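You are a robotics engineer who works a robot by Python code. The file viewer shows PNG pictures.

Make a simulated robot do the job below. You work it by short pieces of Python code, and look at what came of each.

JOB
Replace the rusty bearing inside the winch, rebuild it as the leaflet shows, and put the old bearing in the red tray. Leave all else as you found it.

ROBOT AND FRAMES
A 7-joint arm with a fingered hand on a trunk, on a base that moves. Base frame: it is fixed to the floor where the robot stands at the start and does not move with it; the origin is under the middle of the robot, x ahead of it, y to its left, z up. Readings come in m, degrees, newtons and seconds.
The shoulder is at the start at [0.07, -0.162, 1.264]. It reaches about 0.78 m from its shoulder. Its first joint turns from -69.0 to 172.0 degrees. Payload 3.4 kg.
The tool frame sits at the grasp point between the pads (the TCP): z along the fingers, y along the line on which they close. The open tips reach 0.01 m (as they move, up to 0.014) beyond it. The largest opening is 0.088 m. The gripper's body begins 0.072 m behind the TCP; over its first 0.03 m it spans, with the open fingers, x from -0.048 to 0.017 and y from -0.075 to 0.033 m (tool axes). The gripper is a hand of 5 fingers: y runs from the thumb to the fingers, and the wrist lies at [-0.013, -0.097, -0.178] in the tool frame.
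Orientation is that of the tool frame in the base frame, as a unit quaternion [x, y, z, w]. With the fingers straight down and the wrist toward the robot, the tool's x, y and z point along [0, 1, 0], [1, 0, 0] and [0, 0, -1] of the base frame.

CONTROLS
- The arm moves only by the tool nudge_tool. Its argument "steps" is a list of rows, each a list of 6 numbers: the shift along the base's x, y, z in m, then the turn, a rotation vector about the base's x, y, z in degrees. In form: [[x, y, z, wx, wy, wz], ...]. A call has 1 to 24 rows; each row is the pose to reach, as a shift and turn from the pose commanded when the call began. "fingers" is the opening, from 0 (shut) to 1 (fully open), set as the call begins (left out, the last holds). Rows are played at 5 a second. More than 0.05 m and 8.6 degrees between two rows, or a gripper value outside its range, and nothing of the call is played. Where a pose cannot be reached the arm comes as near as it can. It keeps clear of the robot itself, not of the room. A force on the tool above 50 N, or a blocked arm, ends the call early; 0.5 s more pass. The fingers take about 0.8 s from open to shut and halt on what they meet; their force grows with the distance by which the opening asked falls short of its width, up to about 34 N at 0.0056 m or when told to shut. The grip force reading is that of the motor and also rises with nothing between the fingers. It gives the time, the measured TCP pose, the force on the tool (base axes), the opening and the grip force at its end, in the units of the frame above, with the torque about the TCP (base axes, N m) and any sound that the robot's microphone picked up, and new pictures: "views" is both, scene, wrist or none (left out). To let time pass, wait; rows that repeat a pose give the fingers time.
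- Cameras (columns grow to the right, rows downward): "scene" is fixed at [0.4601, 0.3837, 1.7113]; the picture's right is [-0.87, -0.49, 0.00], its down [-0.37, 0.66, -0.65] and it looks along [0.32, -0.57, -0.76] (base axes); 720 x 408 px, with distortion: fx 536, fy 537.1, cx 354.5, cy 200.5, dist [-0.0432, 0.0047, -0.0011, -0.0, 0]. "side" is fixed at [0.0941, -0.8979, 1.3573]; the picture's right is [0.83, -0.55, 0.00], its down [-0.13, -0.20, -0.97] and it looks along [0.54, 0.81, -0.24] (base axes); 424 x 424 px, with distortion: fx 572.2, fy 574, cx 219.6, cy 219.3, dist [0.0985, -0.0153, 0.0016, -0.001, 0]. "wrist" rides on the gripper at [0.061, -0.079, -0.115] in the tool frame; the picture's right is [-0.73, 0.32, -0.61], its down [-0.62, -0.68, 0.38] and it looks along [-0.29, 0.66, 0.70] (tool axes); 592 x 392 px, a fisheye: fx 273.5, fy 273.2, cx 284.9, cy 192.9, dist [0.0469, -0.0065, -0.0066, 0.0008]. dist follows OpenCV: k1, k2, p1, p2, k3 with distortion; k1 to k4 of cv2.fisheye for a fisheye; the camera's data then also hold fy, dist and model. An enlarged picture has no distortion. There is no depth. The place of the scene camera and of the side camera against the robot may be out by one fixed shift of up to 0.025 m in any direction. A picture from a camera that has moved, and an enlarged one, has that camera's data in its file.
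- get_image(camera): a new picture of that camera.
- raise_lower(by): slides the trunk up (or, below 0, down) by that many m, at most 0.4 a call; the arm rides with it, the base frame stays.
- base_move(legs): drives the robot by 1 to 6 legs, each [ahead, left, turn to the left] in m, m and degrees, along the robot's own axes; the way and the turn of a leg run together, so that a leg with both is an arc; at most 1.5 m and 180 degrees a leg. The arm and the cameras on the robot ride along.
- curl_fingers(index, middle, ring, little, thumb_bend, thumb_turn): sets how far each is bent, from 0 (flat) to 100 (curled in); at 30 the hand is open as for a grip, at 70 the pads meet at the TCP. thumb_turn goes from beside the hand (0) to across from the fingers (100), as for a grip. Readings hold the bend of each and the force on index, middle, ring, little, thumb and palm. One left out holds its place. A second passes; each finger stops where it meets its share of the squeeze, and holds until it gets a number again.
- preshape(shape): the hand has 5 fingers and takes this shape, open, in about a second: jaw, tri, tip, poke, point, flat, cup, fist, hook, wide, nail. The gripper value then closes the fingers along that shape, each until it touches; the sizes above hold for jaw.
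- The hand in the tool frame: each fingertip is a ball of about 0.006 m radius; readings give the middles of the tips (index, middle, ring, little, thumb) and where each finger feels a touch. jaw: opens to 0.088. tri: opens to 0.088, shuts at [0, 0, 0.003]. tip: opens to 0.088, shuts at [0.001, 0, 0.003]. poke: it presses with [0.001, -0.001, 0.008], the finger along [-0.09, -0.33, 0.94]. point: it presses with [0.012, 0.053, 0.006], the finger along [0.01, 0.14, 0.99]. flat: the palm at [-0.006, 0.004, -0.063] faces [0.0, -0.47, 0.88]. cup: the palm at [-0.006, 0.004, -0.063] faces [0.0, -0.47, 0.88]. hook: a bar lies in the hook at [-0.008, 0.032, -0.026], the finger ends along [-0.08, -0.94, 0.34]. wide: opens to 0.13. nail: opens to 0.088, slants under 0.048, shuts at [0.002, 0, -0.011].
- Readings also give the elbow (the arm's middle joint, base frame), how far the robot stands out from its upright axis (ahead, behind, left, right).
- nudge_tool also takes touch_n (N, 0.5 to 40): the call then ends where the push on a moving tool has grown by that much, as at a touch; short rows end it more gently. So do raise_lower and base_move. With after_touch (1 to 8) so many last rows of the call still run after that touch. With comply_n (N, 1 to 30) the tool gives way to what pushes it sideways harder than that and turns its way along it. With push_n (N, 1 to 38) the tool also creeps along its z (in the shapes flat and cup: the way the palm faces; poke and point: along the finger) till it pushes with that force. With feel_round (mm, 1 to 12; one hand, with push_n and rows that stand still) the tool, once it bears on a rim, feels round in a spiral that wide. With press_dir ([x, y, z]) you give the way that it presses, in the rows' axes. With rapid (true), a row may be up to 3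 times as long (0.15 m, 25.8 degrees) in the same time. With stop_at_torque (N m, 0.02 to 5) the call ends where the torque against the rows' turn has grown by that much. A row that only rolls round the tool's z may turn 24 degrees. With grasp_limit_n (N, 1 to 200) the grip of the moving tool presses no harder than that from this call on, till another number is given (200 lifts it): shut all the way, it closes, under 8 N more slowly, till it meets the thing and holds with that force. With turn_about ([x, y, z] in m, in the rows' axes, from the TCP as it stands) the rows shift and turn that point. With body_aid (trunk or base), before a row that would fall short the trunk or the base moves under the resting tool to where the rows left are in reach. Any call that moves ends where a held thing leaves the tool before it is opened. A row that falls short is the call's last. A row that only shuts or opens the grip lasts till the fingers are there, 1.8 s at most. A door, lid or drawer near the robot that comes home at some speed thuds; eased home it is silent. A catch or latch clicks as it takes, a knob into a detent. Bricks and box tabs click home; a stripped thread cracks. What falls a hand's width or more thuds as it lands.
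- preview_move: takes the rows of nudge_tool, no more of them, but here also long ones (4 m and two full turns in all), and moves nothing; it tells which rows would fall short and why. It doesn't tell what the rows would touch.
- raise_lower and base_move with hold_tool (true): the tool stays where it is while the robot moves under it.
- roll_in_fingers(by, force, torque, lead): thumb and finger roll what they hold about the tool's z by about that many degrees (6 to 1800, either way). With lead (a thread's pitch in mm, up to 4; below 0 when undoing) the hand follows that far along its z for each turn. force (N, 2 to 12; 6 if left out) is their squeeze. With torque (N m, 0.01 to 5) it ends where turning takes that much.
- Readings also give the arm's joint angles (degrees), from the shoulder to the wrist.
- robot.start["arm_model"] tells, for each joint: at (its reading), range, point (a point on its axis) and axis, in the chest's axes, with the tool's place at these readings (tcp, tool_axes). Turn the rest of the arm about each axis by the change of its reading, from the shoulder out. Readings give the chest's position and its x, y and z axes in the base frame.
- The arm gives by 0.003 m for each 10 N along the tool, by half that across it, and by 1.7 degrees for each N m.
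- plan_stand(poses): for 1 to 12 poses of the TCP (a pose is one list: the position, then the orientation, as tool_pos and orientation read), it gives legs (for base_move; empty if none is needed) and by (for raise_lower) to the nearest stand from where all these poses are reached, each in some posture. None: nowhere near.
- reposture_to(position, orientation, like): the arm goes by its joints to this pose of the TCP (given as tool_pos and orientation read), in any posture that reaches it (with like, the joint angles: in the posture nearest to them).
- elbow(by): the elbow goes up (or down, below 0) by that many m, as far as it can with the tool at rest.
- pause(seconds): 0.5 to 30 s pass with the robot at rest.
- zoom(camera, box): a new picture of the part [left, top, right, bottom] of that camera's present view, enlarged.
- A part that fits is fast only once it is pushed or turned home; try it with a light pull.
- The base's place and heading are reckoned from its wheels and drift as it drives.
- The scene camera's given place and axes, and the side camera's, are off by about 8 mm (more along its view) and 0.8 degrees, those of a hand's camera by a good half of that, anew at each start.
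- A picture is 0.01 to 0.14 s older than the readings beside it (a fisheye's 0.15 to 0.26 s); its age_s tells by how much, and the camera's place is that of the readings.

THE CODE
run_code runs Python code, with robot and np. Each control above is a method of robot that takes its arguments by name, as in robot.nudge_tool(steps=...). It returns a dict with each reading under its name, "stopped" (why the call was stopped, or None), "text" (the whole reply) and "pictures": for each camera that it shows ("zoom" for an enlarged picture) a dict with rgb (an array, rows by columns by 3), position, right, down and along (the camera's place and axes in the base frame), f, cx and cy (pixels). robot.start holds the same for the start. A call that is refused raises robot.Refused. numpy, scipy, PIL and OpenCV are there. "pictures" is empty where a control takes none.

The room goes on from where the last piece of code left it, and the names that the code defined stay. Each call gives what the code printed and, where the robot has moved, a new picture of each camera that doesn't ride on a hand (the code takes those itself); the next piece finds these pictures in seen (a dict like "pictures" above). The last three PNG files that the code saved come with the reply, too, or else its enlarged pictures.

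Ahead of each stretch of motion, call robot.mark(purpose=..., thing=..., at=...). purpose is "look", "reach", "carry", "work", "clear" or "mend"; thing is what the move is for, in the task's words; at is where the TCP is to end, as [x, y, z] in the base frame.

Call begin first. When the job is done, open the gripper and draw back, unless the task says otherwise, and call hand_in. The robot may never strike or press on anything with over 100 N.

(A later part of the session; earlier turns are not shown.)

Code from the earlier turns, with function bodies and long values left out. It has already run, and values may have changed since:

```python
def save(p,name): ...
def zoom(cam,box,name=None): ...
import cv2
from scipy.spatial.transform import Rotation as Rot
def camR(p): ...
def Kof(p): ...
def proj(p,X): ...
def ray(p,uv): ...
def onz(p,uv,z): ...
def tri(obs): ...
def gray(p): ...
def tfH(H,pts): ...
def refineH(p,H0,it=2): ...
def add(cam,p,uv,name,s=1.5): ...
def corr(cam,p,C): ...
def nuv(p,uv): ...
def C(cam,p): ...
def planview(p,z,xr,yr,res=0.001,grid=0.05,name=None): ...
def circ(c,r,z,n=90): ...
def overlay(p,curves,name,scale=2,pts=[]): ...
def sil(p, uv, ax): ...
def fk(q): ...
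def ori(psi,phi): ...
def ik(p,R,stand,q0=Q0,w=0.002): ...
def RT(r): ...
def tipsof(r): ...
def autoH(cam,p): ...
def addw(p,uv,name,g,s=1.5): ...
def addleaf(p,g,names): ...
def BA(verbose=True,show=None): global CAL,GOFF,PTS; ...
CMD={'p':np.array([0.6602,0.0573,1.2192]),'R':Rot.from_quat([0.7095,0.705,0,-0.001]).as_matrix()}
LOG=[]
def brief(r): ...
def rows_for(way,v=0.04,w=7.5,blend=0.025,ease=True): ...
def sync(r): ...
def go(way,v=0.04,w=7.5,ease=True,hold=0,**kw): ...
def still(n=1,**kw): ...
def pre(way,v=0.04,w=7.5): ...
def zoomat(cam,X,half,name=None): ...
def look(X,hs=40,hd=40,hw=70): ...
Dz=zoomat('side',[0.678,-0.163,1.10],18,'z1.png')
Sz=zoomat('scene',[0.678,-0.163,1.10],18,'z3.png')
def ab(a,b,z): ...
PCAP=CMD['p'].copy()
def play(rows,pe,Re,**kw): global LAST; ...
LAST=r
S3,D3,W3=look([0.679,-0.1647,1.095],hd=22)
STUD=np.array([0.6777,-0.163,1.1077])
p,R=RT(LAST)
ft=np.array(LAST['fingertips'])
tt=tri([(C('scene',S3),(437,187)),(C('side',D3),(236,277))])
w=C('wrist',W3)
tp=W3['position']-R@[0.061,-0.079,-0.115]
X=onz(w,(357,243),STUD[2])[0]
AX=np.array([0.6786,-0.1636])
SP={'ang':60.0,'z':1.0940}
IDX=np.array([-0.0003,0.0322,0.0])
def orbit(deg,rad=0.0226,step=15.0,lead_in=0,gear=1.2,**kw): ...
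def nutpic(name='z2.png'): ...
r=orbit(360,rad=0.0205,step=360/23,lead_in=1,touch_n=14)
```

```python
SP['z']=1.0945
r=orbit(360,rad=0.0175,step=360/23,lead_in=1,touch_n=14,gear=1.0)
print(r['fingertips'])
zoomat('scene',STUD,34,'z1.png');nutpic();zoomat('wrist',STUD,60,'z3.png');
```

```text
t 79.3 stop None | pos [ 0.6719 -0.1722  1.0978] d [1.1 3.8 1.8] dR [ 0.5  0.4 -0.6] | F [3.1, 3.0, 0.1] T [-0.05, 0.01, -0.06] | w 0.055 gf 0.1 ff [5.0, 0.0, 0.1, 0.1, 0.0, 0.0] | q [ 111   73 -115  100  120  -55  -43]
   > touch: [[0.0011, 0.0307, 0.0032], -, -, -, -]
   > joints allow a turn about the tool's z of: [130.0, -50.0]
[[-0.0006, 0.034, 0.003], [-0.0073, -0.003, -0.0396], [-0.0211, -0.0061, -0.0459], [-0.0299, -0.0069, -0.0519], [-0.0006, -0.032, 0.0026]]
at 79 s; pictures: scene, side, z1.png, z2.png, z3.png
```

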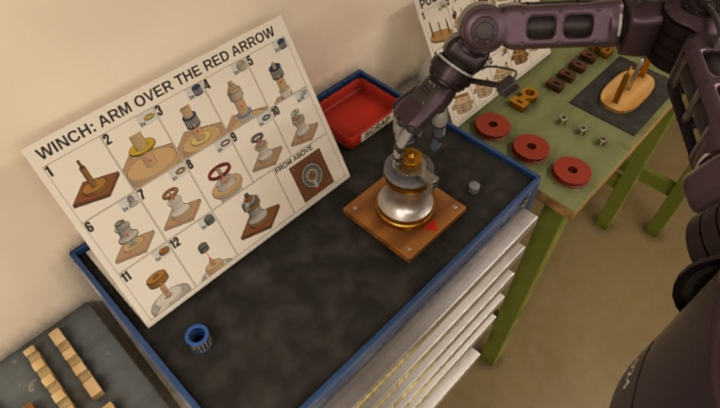

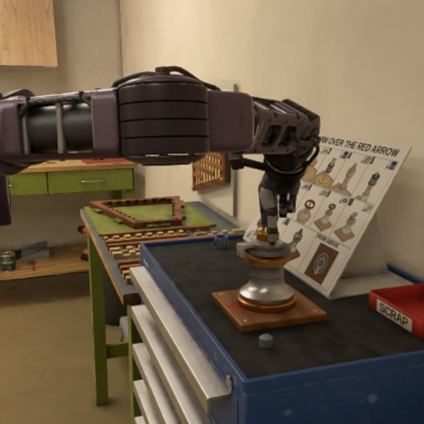

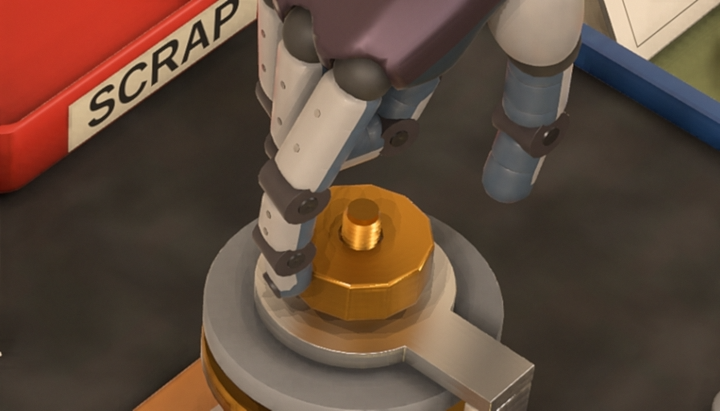

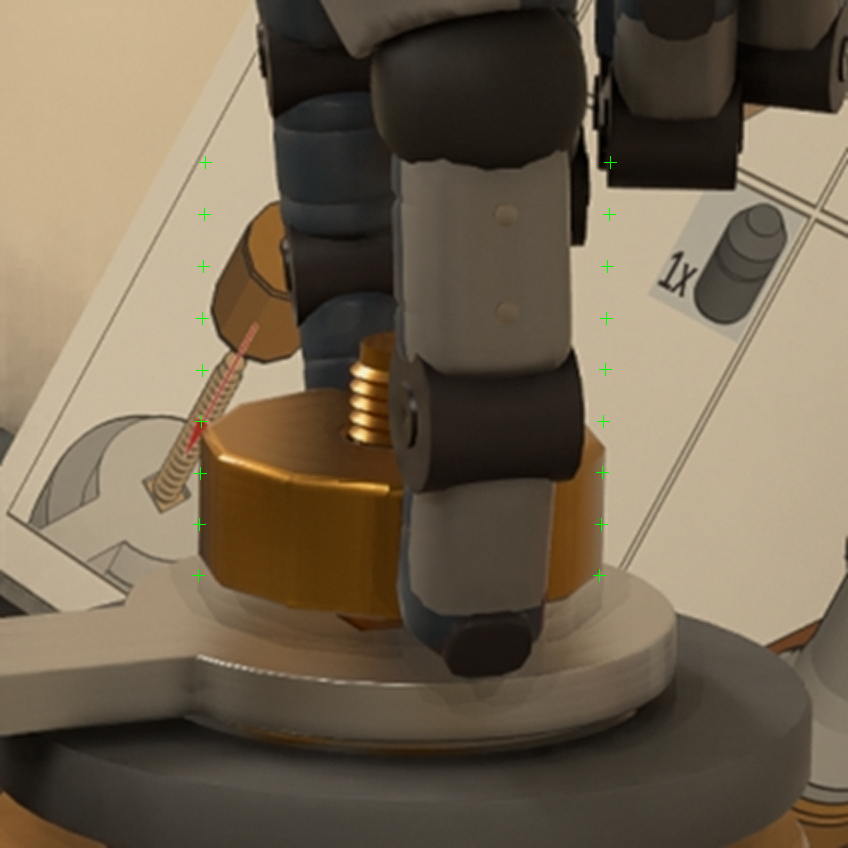

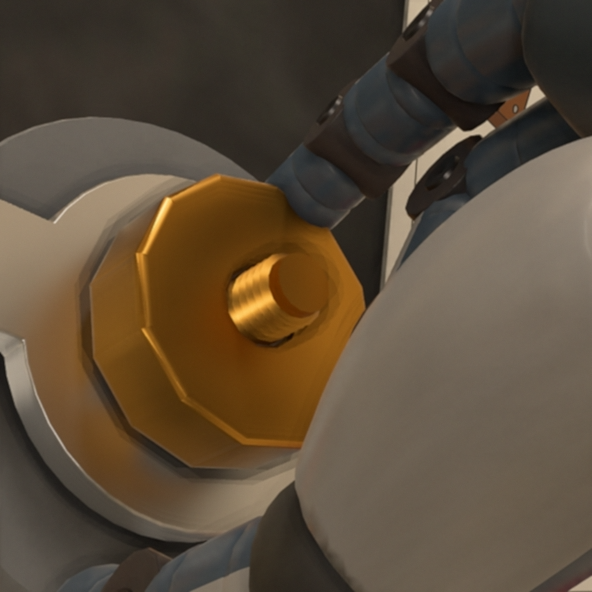

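```python
def nut_top(name=None):
    p=zoom('side',[245,207,293,255]);q=C('side',p)
    im=np.asarray(p['rgb']).astype(np.float32)
    # sample along vertical lines on the nut's near-left flank
    zs=np.arange(1.078,1.130,0.0001);out=[]
    look_=np.array([0.6778,-0.1628])-q['position'][:2];look_/=np.linalg.norm(look_);rt=np.array([look_[1],-look_[0]])
    sat=0
    for a in (-62,-55,-48,-41,-34,-27):
        xy=np.array([0.6778,-0.1628])+0.0187*(np.sin(np.radians(a))*rt-np.cos(np.radians(a))*look_)
        uv=proj(q,np.c_[np.tile(xy,(len(zs),1)),zs]).astype(np.float32)
        c=cv2.remap(im,uv[:,:1],uv[:,1:],cv2.INTER_LINEAR)[:,0]
        sat=sat+(c[:,0]-c[:,2])/(c[:,0]+1)/6
    m=sat>0.80
    runs=np.flatnonzero(np.diff(np.r_[0,m,0])).reshape(-1,2)
    if name: overlay(q,[],name,scale=2,pts=[[0.6778+0.019*0.83*s,-0.1628-0.019*0.55*s,z] for z in np.arange(1.085,1.125,0.005) for s in (-1,1)])
    if not len(runs): return None
    k=np.argmax(runs[:,1]-runs[:,0]);return zs[runs[k,0]],zs[runs[k,1]-1]
print(nut_top())
SP['z']=1.0957
for i in range(2):
    r=orbit(480 if i==0 else 600-360,rad=0.0172,step=20,touch_n=14,gear=1.0)
    print(nut_top('z2.png'))
    if r['stopped']: break
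zoomat('scene',STUD,34,'z1.png');zoomat('wrist',STUD,60,'z3.png');
```

```text
(np.float64(1.0865999999999991), np.float64(1.0979999999999979))
t 85.6 stop None | pos [ 0.642  -0.1895  1.0979] d [-2.7  1.7  0.2] dR [ 0.4  0.6 -0.1] | F [-5.1, 2.0, 0.0] T [0.0, 0.04, 0.16] | w 0.048 gf 0.0 ff [4.7, 0.0, 0.0, 0.0, 0.1, 0.0] | q [ 115   79 -116  104  119  -58  -43]
   > touch: [[-0.0031, 0.0325, 0.0035], -, -, -, -]
   > joints allow a turn about the tool's z of: [120.0, -50.0]
None
t 89.0 stop None | pos [ 0.673  -0.1724  1.1002] d [2.2 4.  1.5] dR [ 0.6  0.4 -0.4] | F [1.7, 4.0, 0.0] T [-0.01, -0.02, 0.0] | w 0.0554 gf 0.0 ff [4.0, 0.1, 0.1, 0.0, 0.1, 0.0] | q [ 114   73 -117  100  121  -55  -43]
   > touch: [[-0.0001, 0.0294, 0.0038], -, -, -, -]
   > joints allow a turn about the tool's z of: [130.0, -50.0]
(np.float64(1.0887999999999989), np.float64(1.0999999999999976))
at 89 s; pictures: scene, side, z2.png, z1.png, z3.png
```

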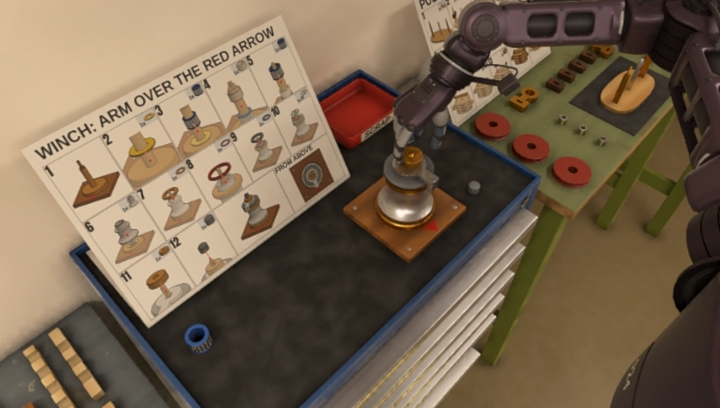

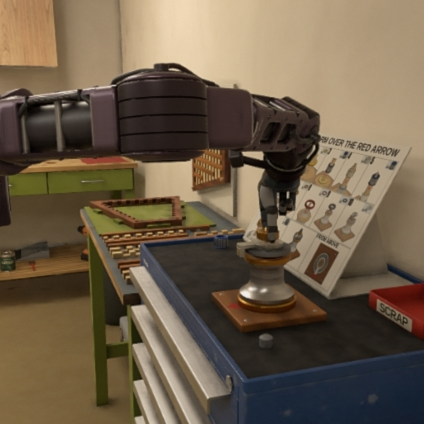

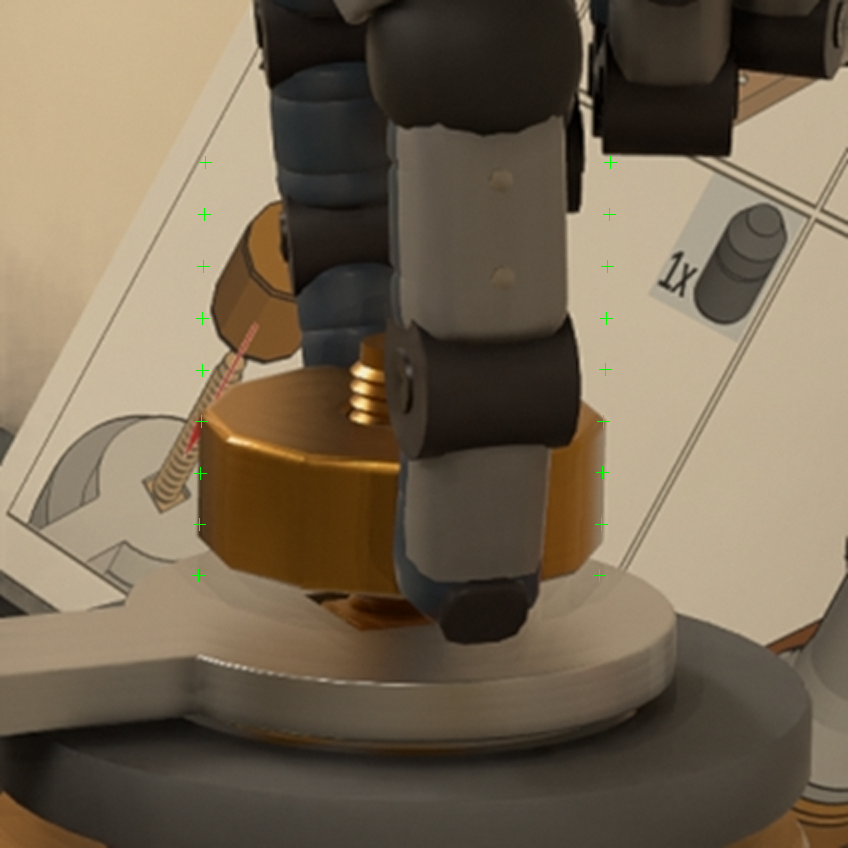

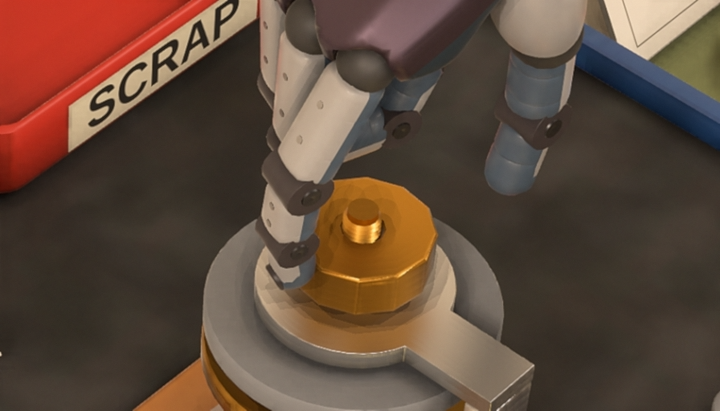

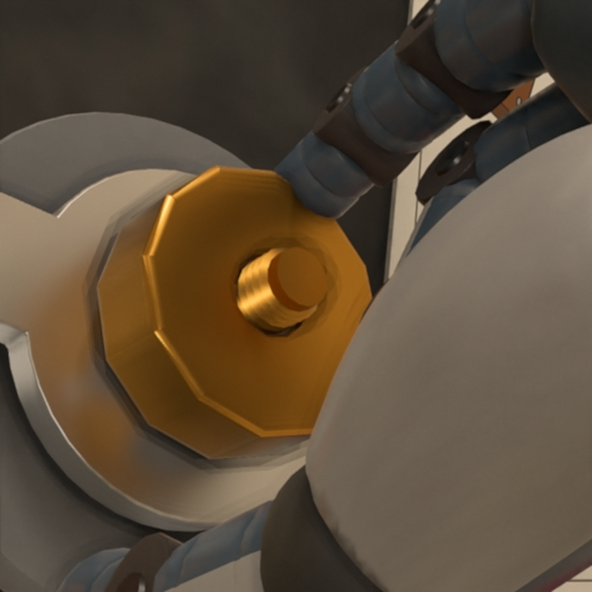

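```python
SP['z']=1.0975
for i in range(3):
    r=orbit(480,rad=0.0156,step=20,touch_n=14,gear=0.85)
    if r['stopped']: break
print(nut_top('z2.png'),SP)
zoomat('scene',STUD,34,'z1.png');zoomat('wrist',STUD,60,'z3.png');
```

```text
t 94.9 stop None | pos [ 0.642  -0.1891  1.101 ] d [-4.5  2.1  1.8] dR [ 0.5  0.7 -0.3] | F [-5.7, -0.8, -0.2] T [0.02, 0.02, 0.1] | w 0.0451 gf 0.0 ff [5.6, 0.0, 0.0, 0.0, 0.1, 0.0] | q [ 114   78 -116  104  119  -58  -43]
   > touch: [[-0.0057, 0.0307, 0.0042], -, -, -, -]
   > joints allow a turn about the tool's z of: [120.0, -50.0]
t 100.7 stop None | pos [ 0.6734 -0.2     1.103 ] d [3.5 4.8 2.1] dR [ 0.6  0.3 -0.7] | F [4.4, -0.3, -0.9] T [-0.02, 0.03, -0.18] | w 0.0599 gf 0.1 ff [3.4, 0.1, 0.0, 0.0, 0.1, 0.0] | q [ 114   74 -117   96  123  -58  -48]
   > touch: [[0.0001, 0.0459, -0.0006], -, -, -, -]
   > joints allow a turn about the tool's z of: [130.0, -40.0]
t 104.2 stop stopped in row 14: the force on the tool changed by as much as was asked; the commanded pose now lies on the row's line, as far along as the tool got | pos [ 0.649  -0.1765  1.1047] d [-2.   3.7  3.1] dR [1.  0.5 0.5] | F [3.8, 14.3, -0.8] T [0.11, -0.02, 0.25] | w 0.0584 gf 0.1 ff [17.2, 0.0, 0.0, 0.1, 0.0, 0.1] | q [ 114   78 -115  104  120  -58  -43]
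   > touch: [[-0.0054, 0.0401, 0.0072], -, -, -, -]
   > joints allow a turn about the tool's z of: [120.0, -50.0]
   > stopped in row 14: the force on the tool changed by as much as was asked; the commanded pose now lies on the row's line, as far along as the tool got
None {'ang': 2820.0, 'z': np.float64(1.1009)}
at 104 s; pictures: scene, side, z2.png, z1.png, z3.png
```

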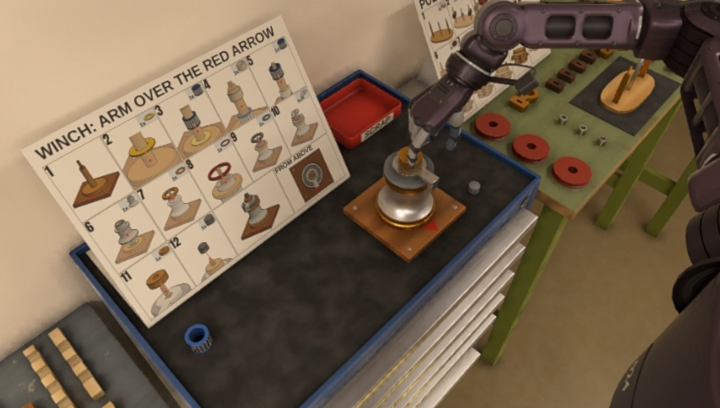

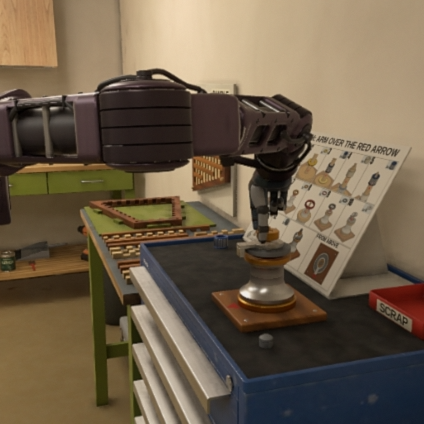

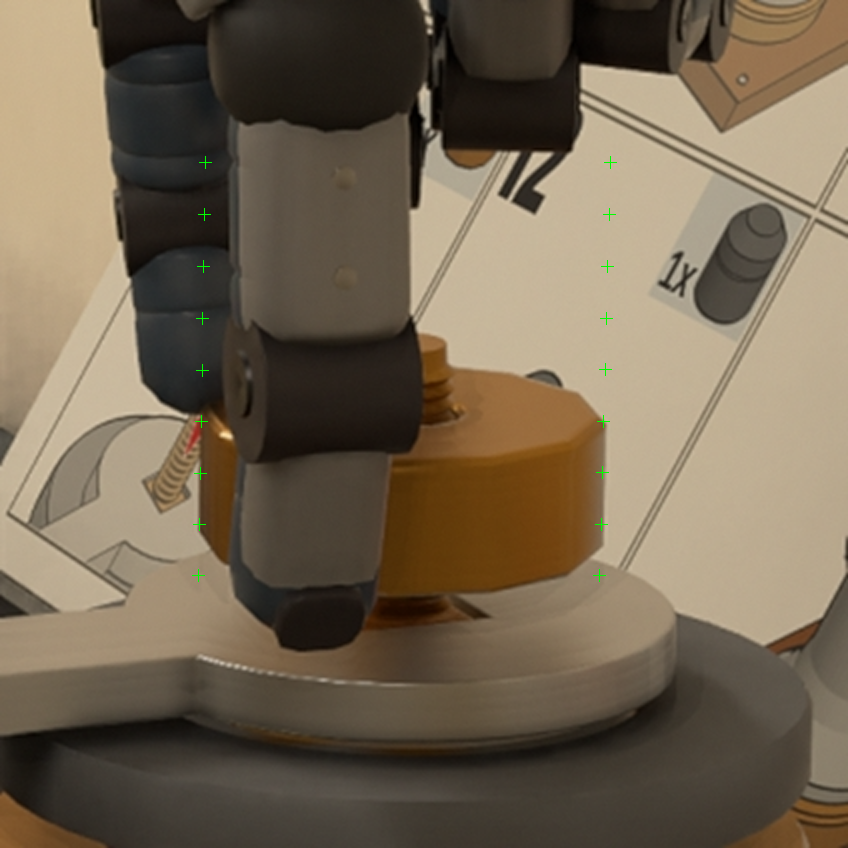

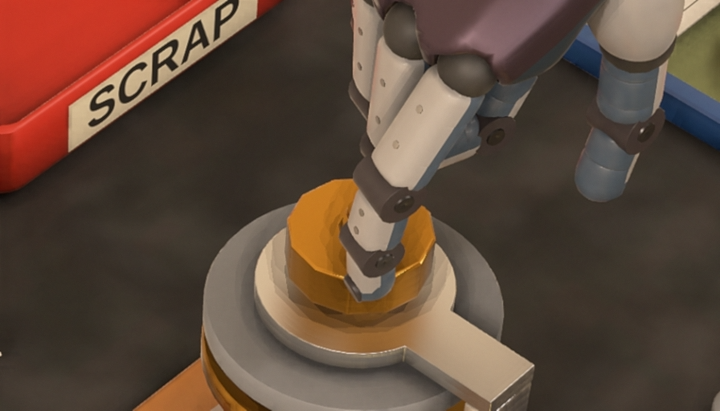

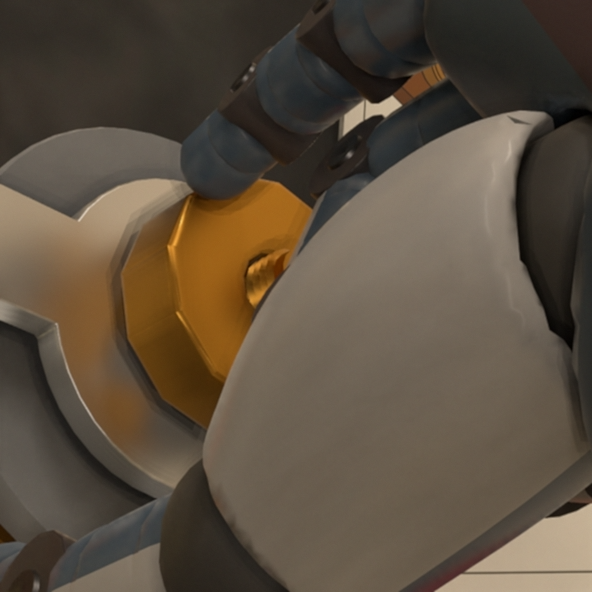

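```python
off=RT(LAST)[1]@IDX
def tcp_for(ix,iy,z): return np.r_[AX+[ix,iy]-off[:2],z]
robot.mark(purpose='reach',thing='winch nut',at=[0.679,-0.164,1.0972])
r=go([(tcp_for(-0.014,0.028,1.101),None),(tcp_for(0.001,0.032,1.099),None),([0.679,-0.164,1.0972],None)],v=0.01)
print(nut_top('z2.png'),r['fingertips'])
S4=zoomat('scene',STUD,34,'z1.png');W4=zoomat('wrist',STUD,60,'z3.png');
```

```text
t 105.9 stop None | pos [ 0.6756 -0.1676  1.1007] d [-3.4 -3.6  3.5] dR [ 0.8  0.5 -0.1] | F [0.0, 0.0, -0.6] T [-0.02, 0.02, -0.04] | w 0.0547 gf 0.0 ff [0.0, 0.1, 0.0, 0.0, 0.0, 0.0] | q [ 110   72 -114   99  121  -55  -43]
   > joints allow a turn about the tool's z of: [140.0, -50.0]
(np.float64(1.0887999999999989), np.float64(1.1001999999999976)) [[0.0002, 0.0327, 0.0029], [-0.0073, -0.003, -0.0396], [-0.0211, -0.0061, -0.0459], [-0.0299, -0.0069, -0.0519], [-0.0006, -0.032, 0.0026]]
at 106 s; pictures: scene, side, z2.png, z1.png, z3.png
```

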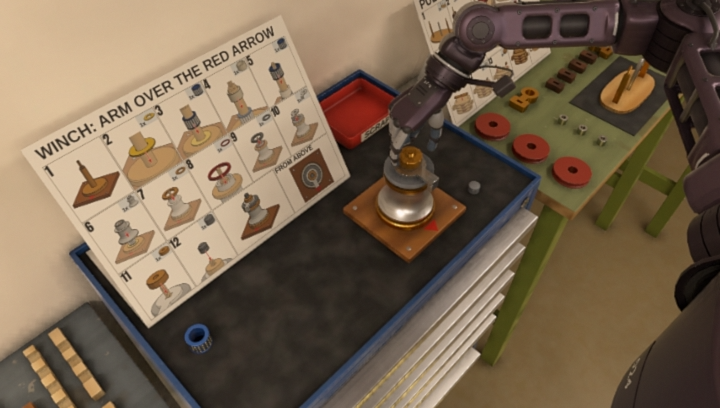

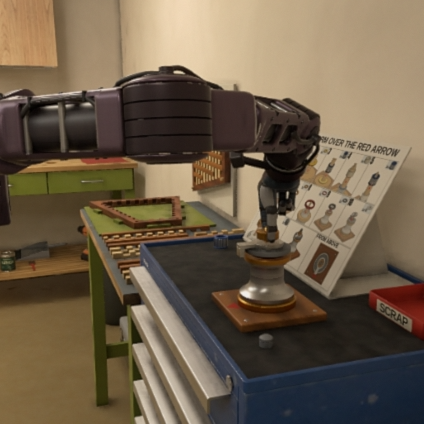

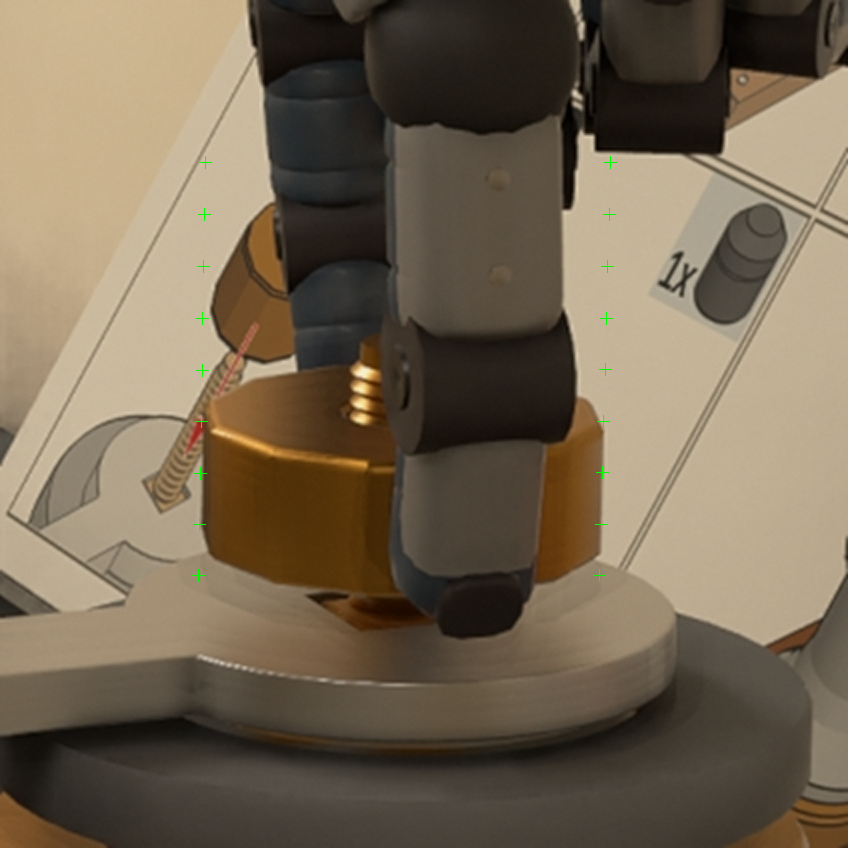

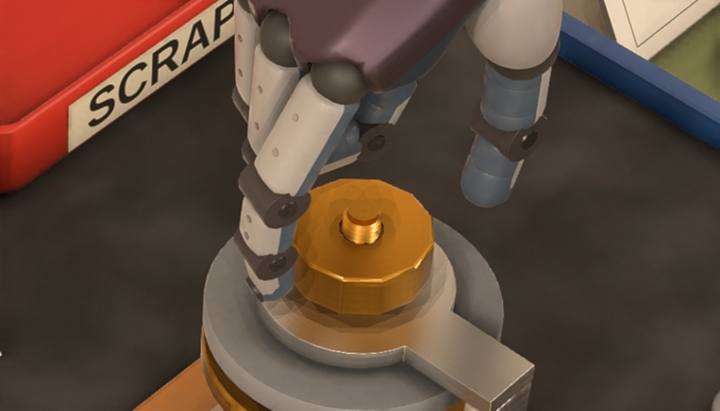

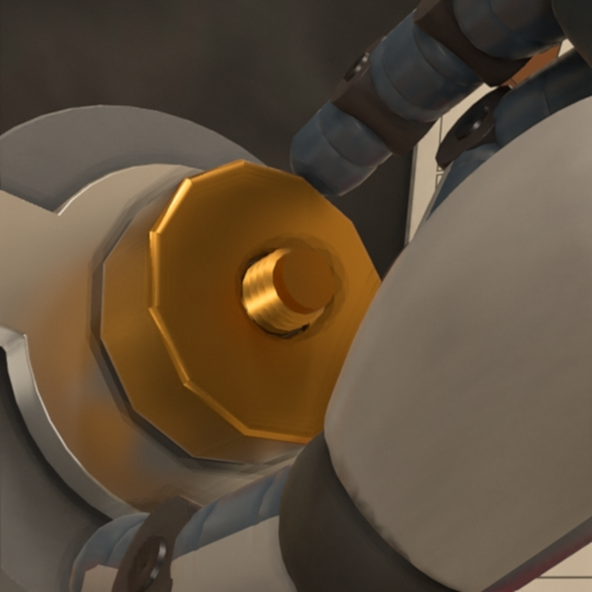

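```python
MNT=np.array([0.061,-0.079,-0.115])
def tcp_pic(W,r=None): return W['position']-RT(r or LAST)[1]@MNT
p,R=RT(LAST);ft=np.array(LAST['fingertips'])
Dq=zoom('side',[245,207,293,255])
tt=tri([(C('scene',S4),(487,186)),(C('side',Dq),(236,285))]);print('thumb',tt,'tcp from thumb',tt[0]-R@ft[4])
tp=tcp_pic(W4);X=onz(C('wrist',W4),(306,279),STUD[2])[0];print('reading',p,'tcp by pic',tp,'stud seen at',X,' -> tcp',tp-(X-STUD))
```

```text
thumb (array([ 0.6578, -0.1976,  1.0964]), [np.float64(0.000257278478135563), np.float64(0.00025727847813531823)]) tcp from thumb [ 0.6734 -0.1697  1.0993]
reading [ 0.6756 -0.1676  1.1007] tcp by pic [ 0.6751 -0.1673  1.1003] stud seen at [ 0.6787 -0.162   1.1077]  -> tcp [ 0.6741 -0.1683  1.1003]
at 106 s; pictures: 135_zoom.png
```

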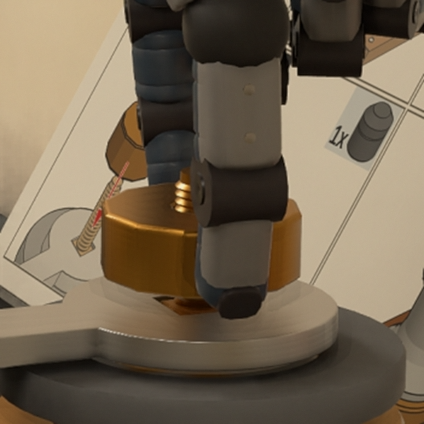

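```python
RB=np.array([0.0012,0.0012,0.0005])   # readings minus the calibrated camera frame, which I now work in
AX=np.array([0.6778,-0.1628]);MAT=0.961
PCAP=PCAP+[-0.0007,0.0006,0.0008]
def est(r):
    W=robot.get_image(camera='wrist')['pictures']['wrist'];return (RT(r)[0]+tcp_pic(W,r))/2-RB
def brief(r,e=None):
    p,R=RT(r);e=est(r) if e is None else e
    print('t',r['time'],'| at',e,'d',np.round((e-CMD['p'])*1000,1),'dR',np.round(np.degrees(Rot.from_matrix(R@CMD['R'].T).as_rotvec()),1),'| F',r['ft_force'],'T',r['torque'],'| w',r['gripper_width'],'ff',r['finger forces'],'| q',np.round(r['joint angles']).astype(int))
    known=('time','tool_pos','orientation','ft_force','torque','gripper_width','gripper_force','shape','bend','finger forces','fingertips','joint angles','elbow','trunk travel','robot x','stands out','chest','joints allow')
    for l in r['text'].split('\n'):
        if l and not l.startswith(known): print('   >',l)
def play(rows,pe,Re,**kw):
    global LAST
    p0,R0=CMD['p'].copy(),CMD['R'].copy()
    r=robot.nudge_tool(steps=np.round(rows,5).tolist(),**kw);LAST=r
    CMD['p'],CMD['R']=np.array(pe,float),Re;e=est(r)
    if r['stopped'] and "row's line" in r['stopped'] and not kw.get('after_touch'):
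        rr=np.vstack([np.zeros(6),rows]);t=np.linspace(0,len(rows),400);Q=np.c_[[np.interp(t,np.arange(len(rr)),rr[:,k]) for k in range(6)]].T
        k=np.argmin(np.linalg.norm(p0+Q[:,:3]-e,axis=1));CMD['p']=p0+Q[k,:3];CMD['R']=Rot.from_rotvec(np.radians(Q[k,3:])).as_matrix()@R0
    brief(r,e);LOG.append((CMD['p'].copy(),CMD['R'].copy(),r,e))
    return r
CMD['p']=np.array([0.674,-0.1689,1.0999]);CMD['R']=Rot.from_rotvec(np.radians([0.6,0.45,-0.3])).as_matrix()@CMD['R']
r=go([(np.r_[AX,1.098],ori(150,90))],v=0.008)
r=still(fingers=0.0,grasp_limit_n=10)
robot.mark(purpose='work',thing='winch nut',at=[*AX,1.125])
r=go([(np.r_[AX,1.125],None)],v=0.004,ease=False,touch_n=5)
print(nut_top('z2.png'),r['fingertips'])
S4=zoomat('scene',STUD,34,'z1.png');W4=zoomat('wrist',STUD,60,'z3.png');
```

```text
t 106.8 | at [ 0.6782 -0.1628  1.097 ] d [ 0.4  0.  -1. ] dR [0.1 0.1 0.1] | F [0.1, 1.3, 0.5] T [-0.02, 0.02, 0.01] | w 0.054 ff [0.0, 0.0, 0.0, 0.0, 0.0, 0.0] | q [ 110   71 -114  100  119  -54  -42]
t 108.6 | at [ 0.6778 -0.1622  1.0978] d [-0.   0.6 -0.2] dR [ 0.2 -0.1  0.1] | F [1.7, 0.4, 0.5] T [-0.03, 0.04, -0.03] | w 0.03 ff [9.7, 0.0, 0.1, 0.0, 8.3, 0.0] | q [ 110   71 -114  100  119  -54  -42]
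   > mean force: [0.43, 0.31, 0.05]
   > touch: [[0.0, 0.0166, 0.003], -, -, -, [0.0006, -0.019, 0.0028]]
t 109.6 | at [ 0.6782 -0.1626  1.0996] d [ 0.4  0.2 -0. ] dR [ 0.2 -0.1  0.1] | F [2.1, -0.3, 2.6] T [-0.01, -0.01, -0.06] | w 0.0292 ff [10.2, 0.1, 0.0, 0.0, 9.0, 0.1] | q [ 110   71 -113  100  119  -54  -41]
   > touch: [[-0.0005, 0.0168, 0.0032], -, -, -, [-0.0003, -0.0181, 0.0027]]
   > stopped in row 3: the force on the tool changed by as much as was asked; the commanded pose now lies on the row's line, as far along as the tool got
(np.float64(1.0887999999999989), np.float64(1.1001999999999976)) [[-0.0019, 0.0197, 0.0037], [-0.0067, -0.0017, -0.0496], [-0.0213, -0.0042, -0.0544], [-0.0307, -0.0053, -0.0585], [0.0012, -0.0218, 0.0023]]
at 110 s; pictures: scene, side, z2.png, z1.png, z3.png
```

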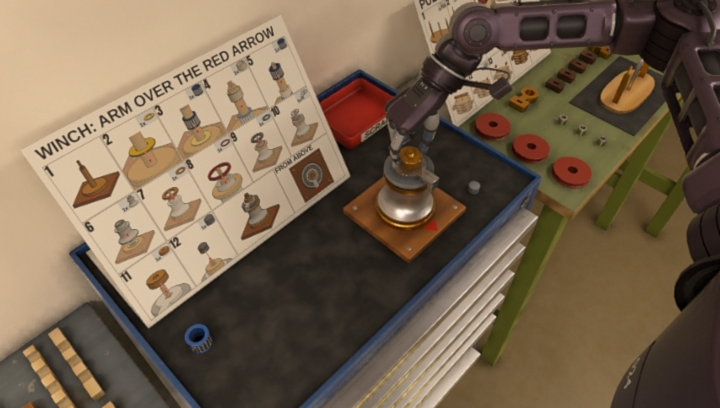

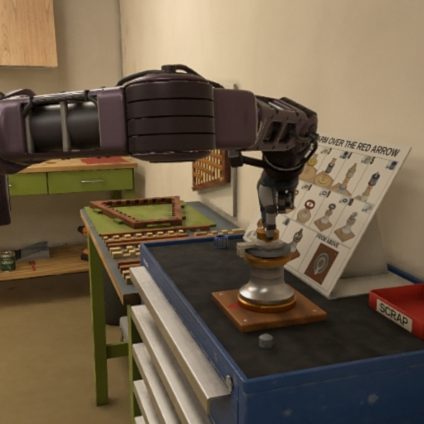

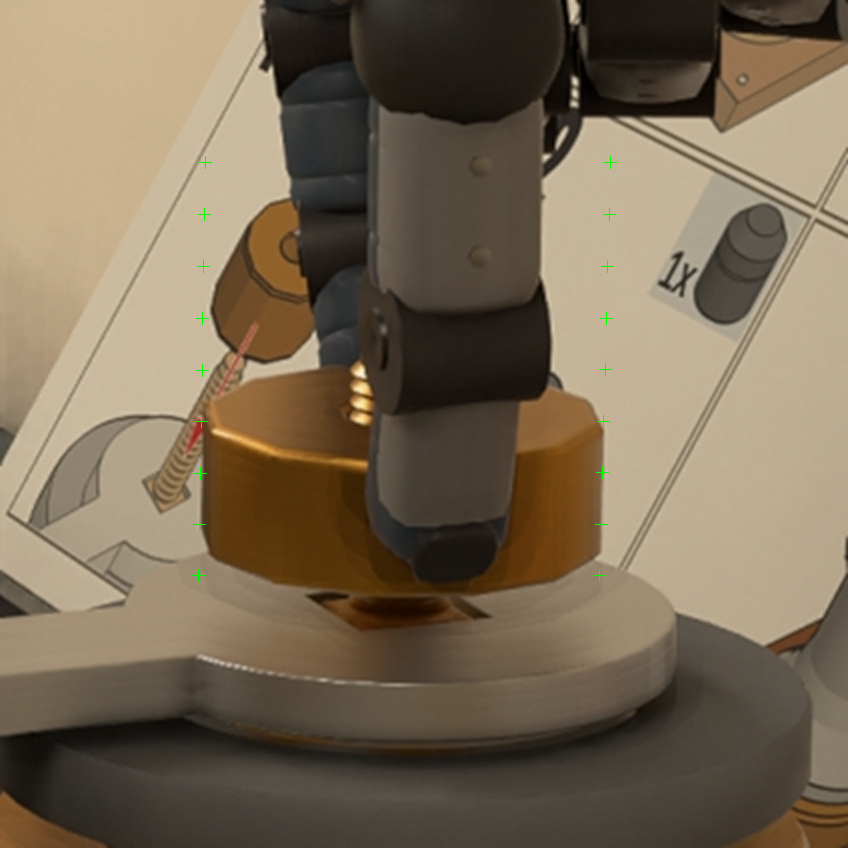

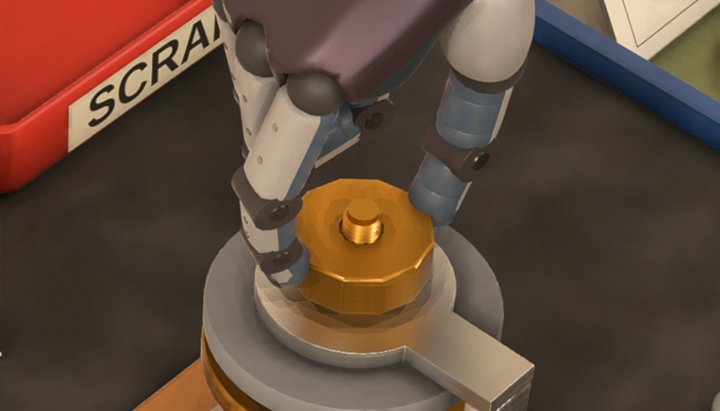

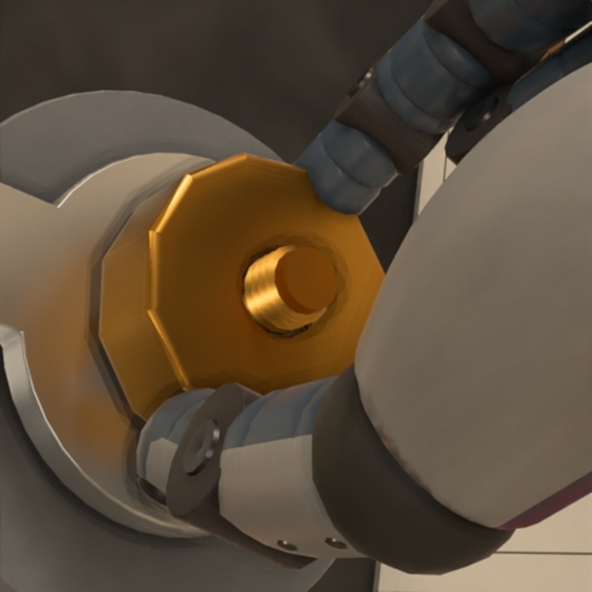

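```python
r=go([(np.r_[AX,1.1005],ori(190,90))],w=8,hold=2,stop_at_torque=0.25)
print(nut_top('z2.png'),r['fingertips'])
S4=zoomat('scene',STUD,34,'z1.png');W4=zoomat('wrist',STUD,60,'z3.png');
```

```text
t 112.2 | at [ 0.6783 -0.1616  1.0999] d [ 0.5  1.2 -0.6] dR [0.6 0.  0.3] | F [0.9, 0.4, 1.9] T [0.02, 0.03, 0.03] | w 0.0305 ff [9.7, 0.0, 0.0, 0.1, 9.5, 0.0] | q [ 102   59 -107   80  135  -80  -86]
   > mean force: [0.09, 0.07, 0.91]
   > touch: [[0.0013, 0.0176, 0.0032], -, -, -, [-0.0008, -0.02, 0.002]]
(np.float64(1.0889999999999989), np.float64(1.1002999999999976)) [[-0.0002, 0.02, 0.004], [-0.0067, -0.0017, -0.0496], [-0.021, -0.0038, -0.0554], [-0.0319, -0.0045, -0.0606], [0.0003, -0.023, 0.0019]]
at 112 s; pictures: scene, side, z2.png, z1.png, z3.png
```

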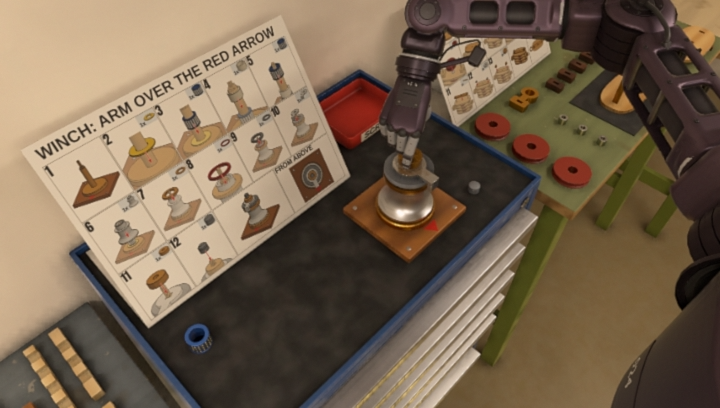

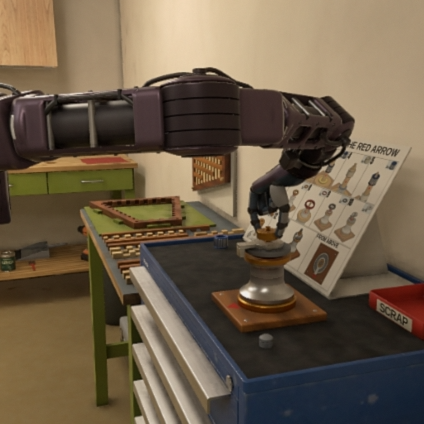

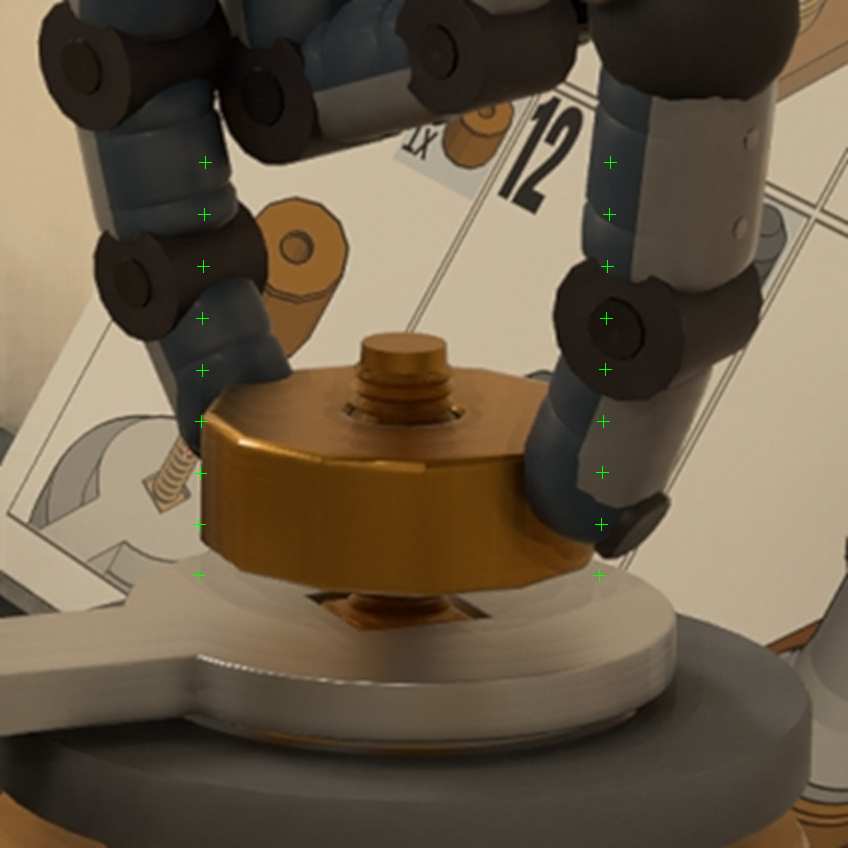

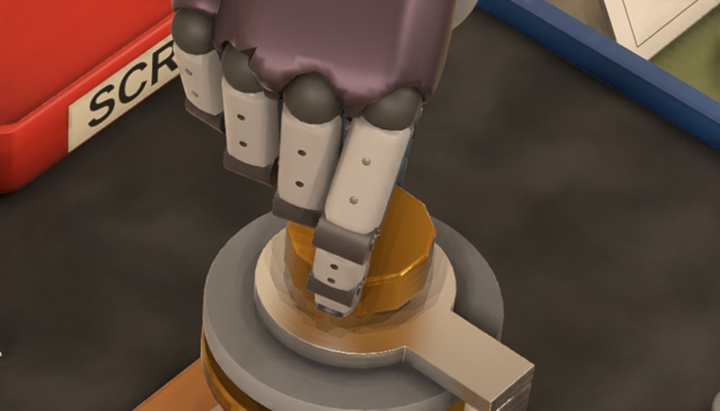

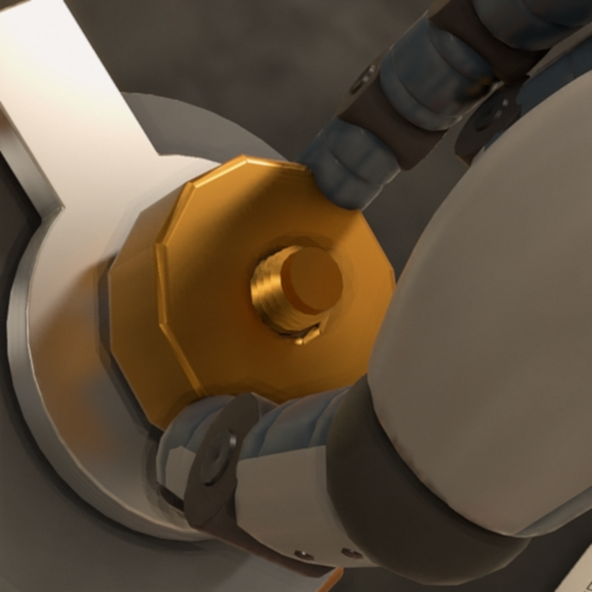

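```python
def yawto(psi0,psi1,z,step=20,**kw):
    n=int(np.ceil(abs(psi1-psi0)/step));pe=np.r_[AX,z];k=np.arange(1,n+1)/n
    rows=np.c_[np.outer(k,pe-CMD['p']),np.zeros((n,2)),k*(psi1-psi0)]
    return play(rows,pe,Rot.from_euler('z',psi1-psi0,degrees=True).as_matrix()@CMD['R'],**kw)
r=still(fingers=0.55)
r=yawto(190,40,1.0975)
r=still(fingers=0.0,grasp_limit_n=10)
r=yawto(40,180,1.0990,stop_at_torque=0.25)
print(nut_top('z2.png'),r['fingertips'])
S4=zoomat('scene',STUD,34,'z1.png');W4=zoomat('wrist',STUD,60,'z3.png');
```

```text
t 113.5 | at [ 0.6776 -0.162   1.0992] d [-0.2  0.8 -1.3] dR [0.6 0.  0.3] | F [0.1, 0.0, 0.7] T [-0.01, -0.02, -0.01] | w 0.049 ff [0.1, 0.0, 0.1, 0.0, 0.1, 0.0] | q [ 102   59 -107   80  135  -80  -86]
   > mean force: [0.14, 0.17, 0.79]
t 115.6 | at [ 0.6778 -0.1625  1.0965] d [ 0.   0.3 -1. ] dR [-0.  -0.3 -0. ] | F [0.0, -0.3, -0.3] T [0.0, 0.01, 0.0] | w 0.049 ff [0.0, 0.1, 0.0, 0.1, 0.1, 0.1] | q [ 127   50 -136  121   67  -81  120]
t 117.3 | at [ 0.6781 -0.1625  1.0961] d [ 0.3  0.3 -1.4] dR [-0.1 -0.1  0.1] | F [-0.8, -0.3, 0.3] T [0.04, -0.02, -0.01] | w 0.0298 ff [8.9, 0.0, 0.0, 0.0, 8.3, 0.0] | q [ 126   50 -136  121   67  -81  120]
   > mean force: [0.31, -0.19, 0.04]
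   > touch: [[-0.0001, 0.0164, 0.0042], -, -, -, [0.0007, -0.0181, 0.0016]]
t 119.3 | at [ 0.6775 -0.1624  1.0969] d [-0.3  0.4 -2.1] dR [ 0.7 -0.2  0.1] | F [-0.4, 1.3, -1.2] T [0.0, 0.0, -0.03] | w 0.0292 ff [9.7, 0.0, 0.0, 0.1, 8.5, 0.0] | q [ 107   62 -113   85  135  -72  -78]
   > touch: [[0.0004, 0.0163, 0.0041], -, -, -, [0.0011, -0.0182, 0.0012]]
(np.float64(1.0894999999999988), np.float64(1.1009999999999975)) [[0.0008, 0.0203, 0.0042], [-0.0073, -0.0029, -0.0487], [-0.0213, -0.004, -0.0553], [-0.0314, -0.0053, -0.0594], [0.002, -0.0222, 0.0016]]
at 119 s; pictures: scene, side, z2.png, z1.png, z3.png
```

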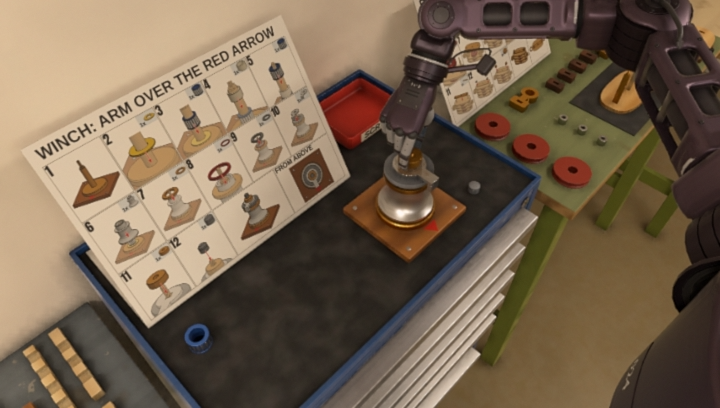

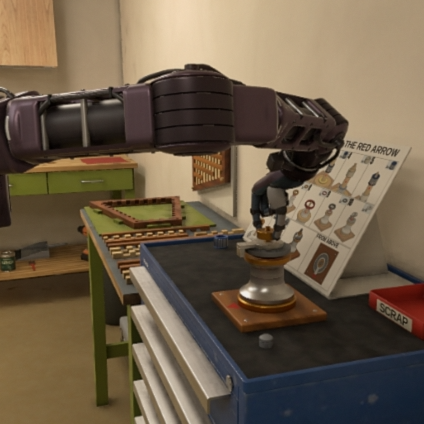

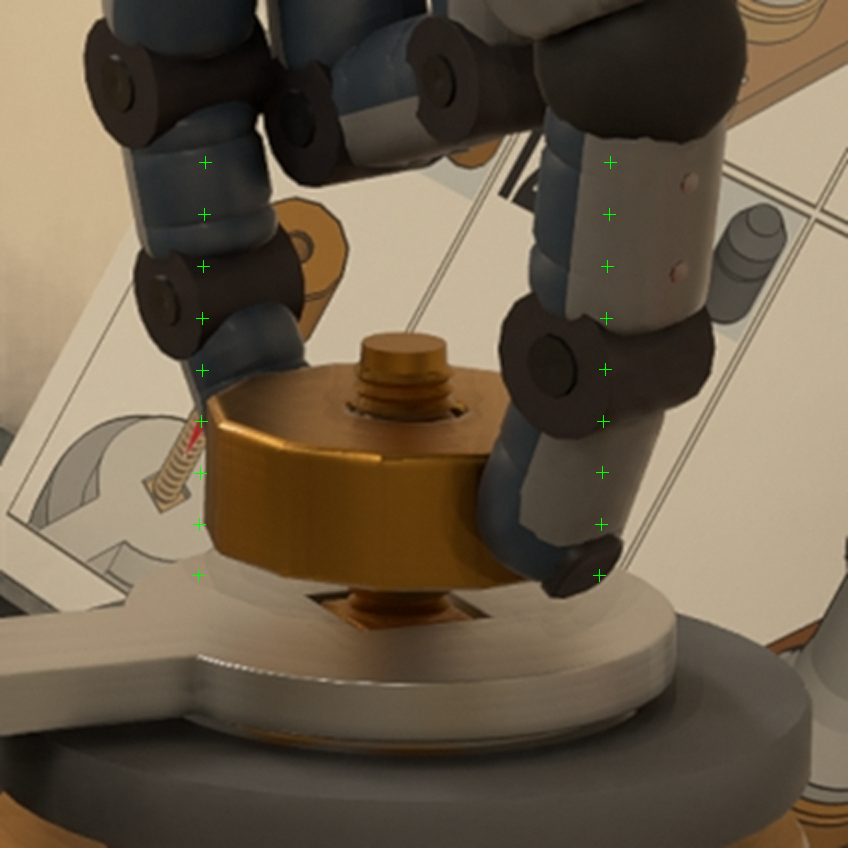

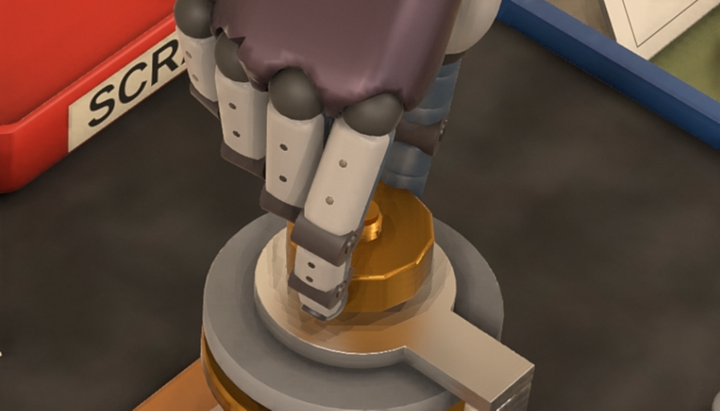

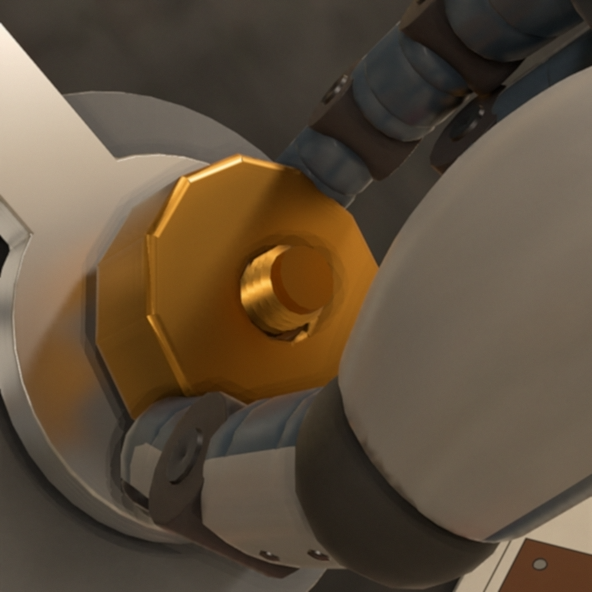

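```python
CMD['p']=CMD['p']+[0,0,-0.0012]
robot.mark(purpose='work',thing='winch nut',at=[*AX,1.112])
r=yawto(180,140,1.0962,fingers=0.75)
print(r['fingertips'])
IDX=np.array([0,r['gripper_width']/2+0.0057,0]);print(IDX)
SP={'ang':50.0,'z':1.0962}
r=orbit(360,rad=0.0178,step=18,lead_in=3,touch_n=14,gear=0.8)
print(nut_top('z2.png'),r['fingertips'])
S4=zoomat('scene',STUD,34,'z1.png');W4=zoomat('wrist',STUD,60,'z3.png');
```

```text
t 120.1 | at [ 0.6788 -0.1638  1.0949] d [ 1.  -1.  -1.3] dR [ 0.3 -0.2  0.2] | F [-0.2, -0.1, -0.8] T [-0.01, 0.01, 0.04] | w 0.0571 ff [0.0, 0.0, 0.0, 0.0, 0.0, 0.0] | q [ 117   72 -121  105  113  -48  -28]
[[-0.0003, 0.0372, 0.0026], [-0.0069, -0.0026, -0.045], [-0.0216, -0.006, -0.0526], [-0.031, -0.0061, -0.0568], [-0.0001, -0.0353, 0.0036]]
[0.     0.0343 0.    ]
t 125.7 | at [ 0.6665 -0.1748  1.0981] d [-0.8  0.7  0.7] dR [ 0.3 -0.2  0.4] | F [1.2, 1.2, -0.3] T [-0.01, 0.01, -0.01] | w 0.0644 ff [2.0, 0.1, 0.0, 0.0, 0.0, 0.0] | q [ 115   76 -119  106  112  -50  -29]
   > touch: [[-0.0008, 0.0344, 0.0023], -, -, -, -]
(np.float64(1.0887999999999989), np.float64(1.0983999999999978)) [[-0.0008, 0.0395, 0.0033], [-0.0073, -0.0044, -0.0391], [-0.0215, -0.0063, -0.0465], [-0.0299, -0.0066, -0.0519], [-0.0006, -0.0406, 0.002]]
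at 126 s; pictures: scene, side, z2.png, z1.png, z3.png
```

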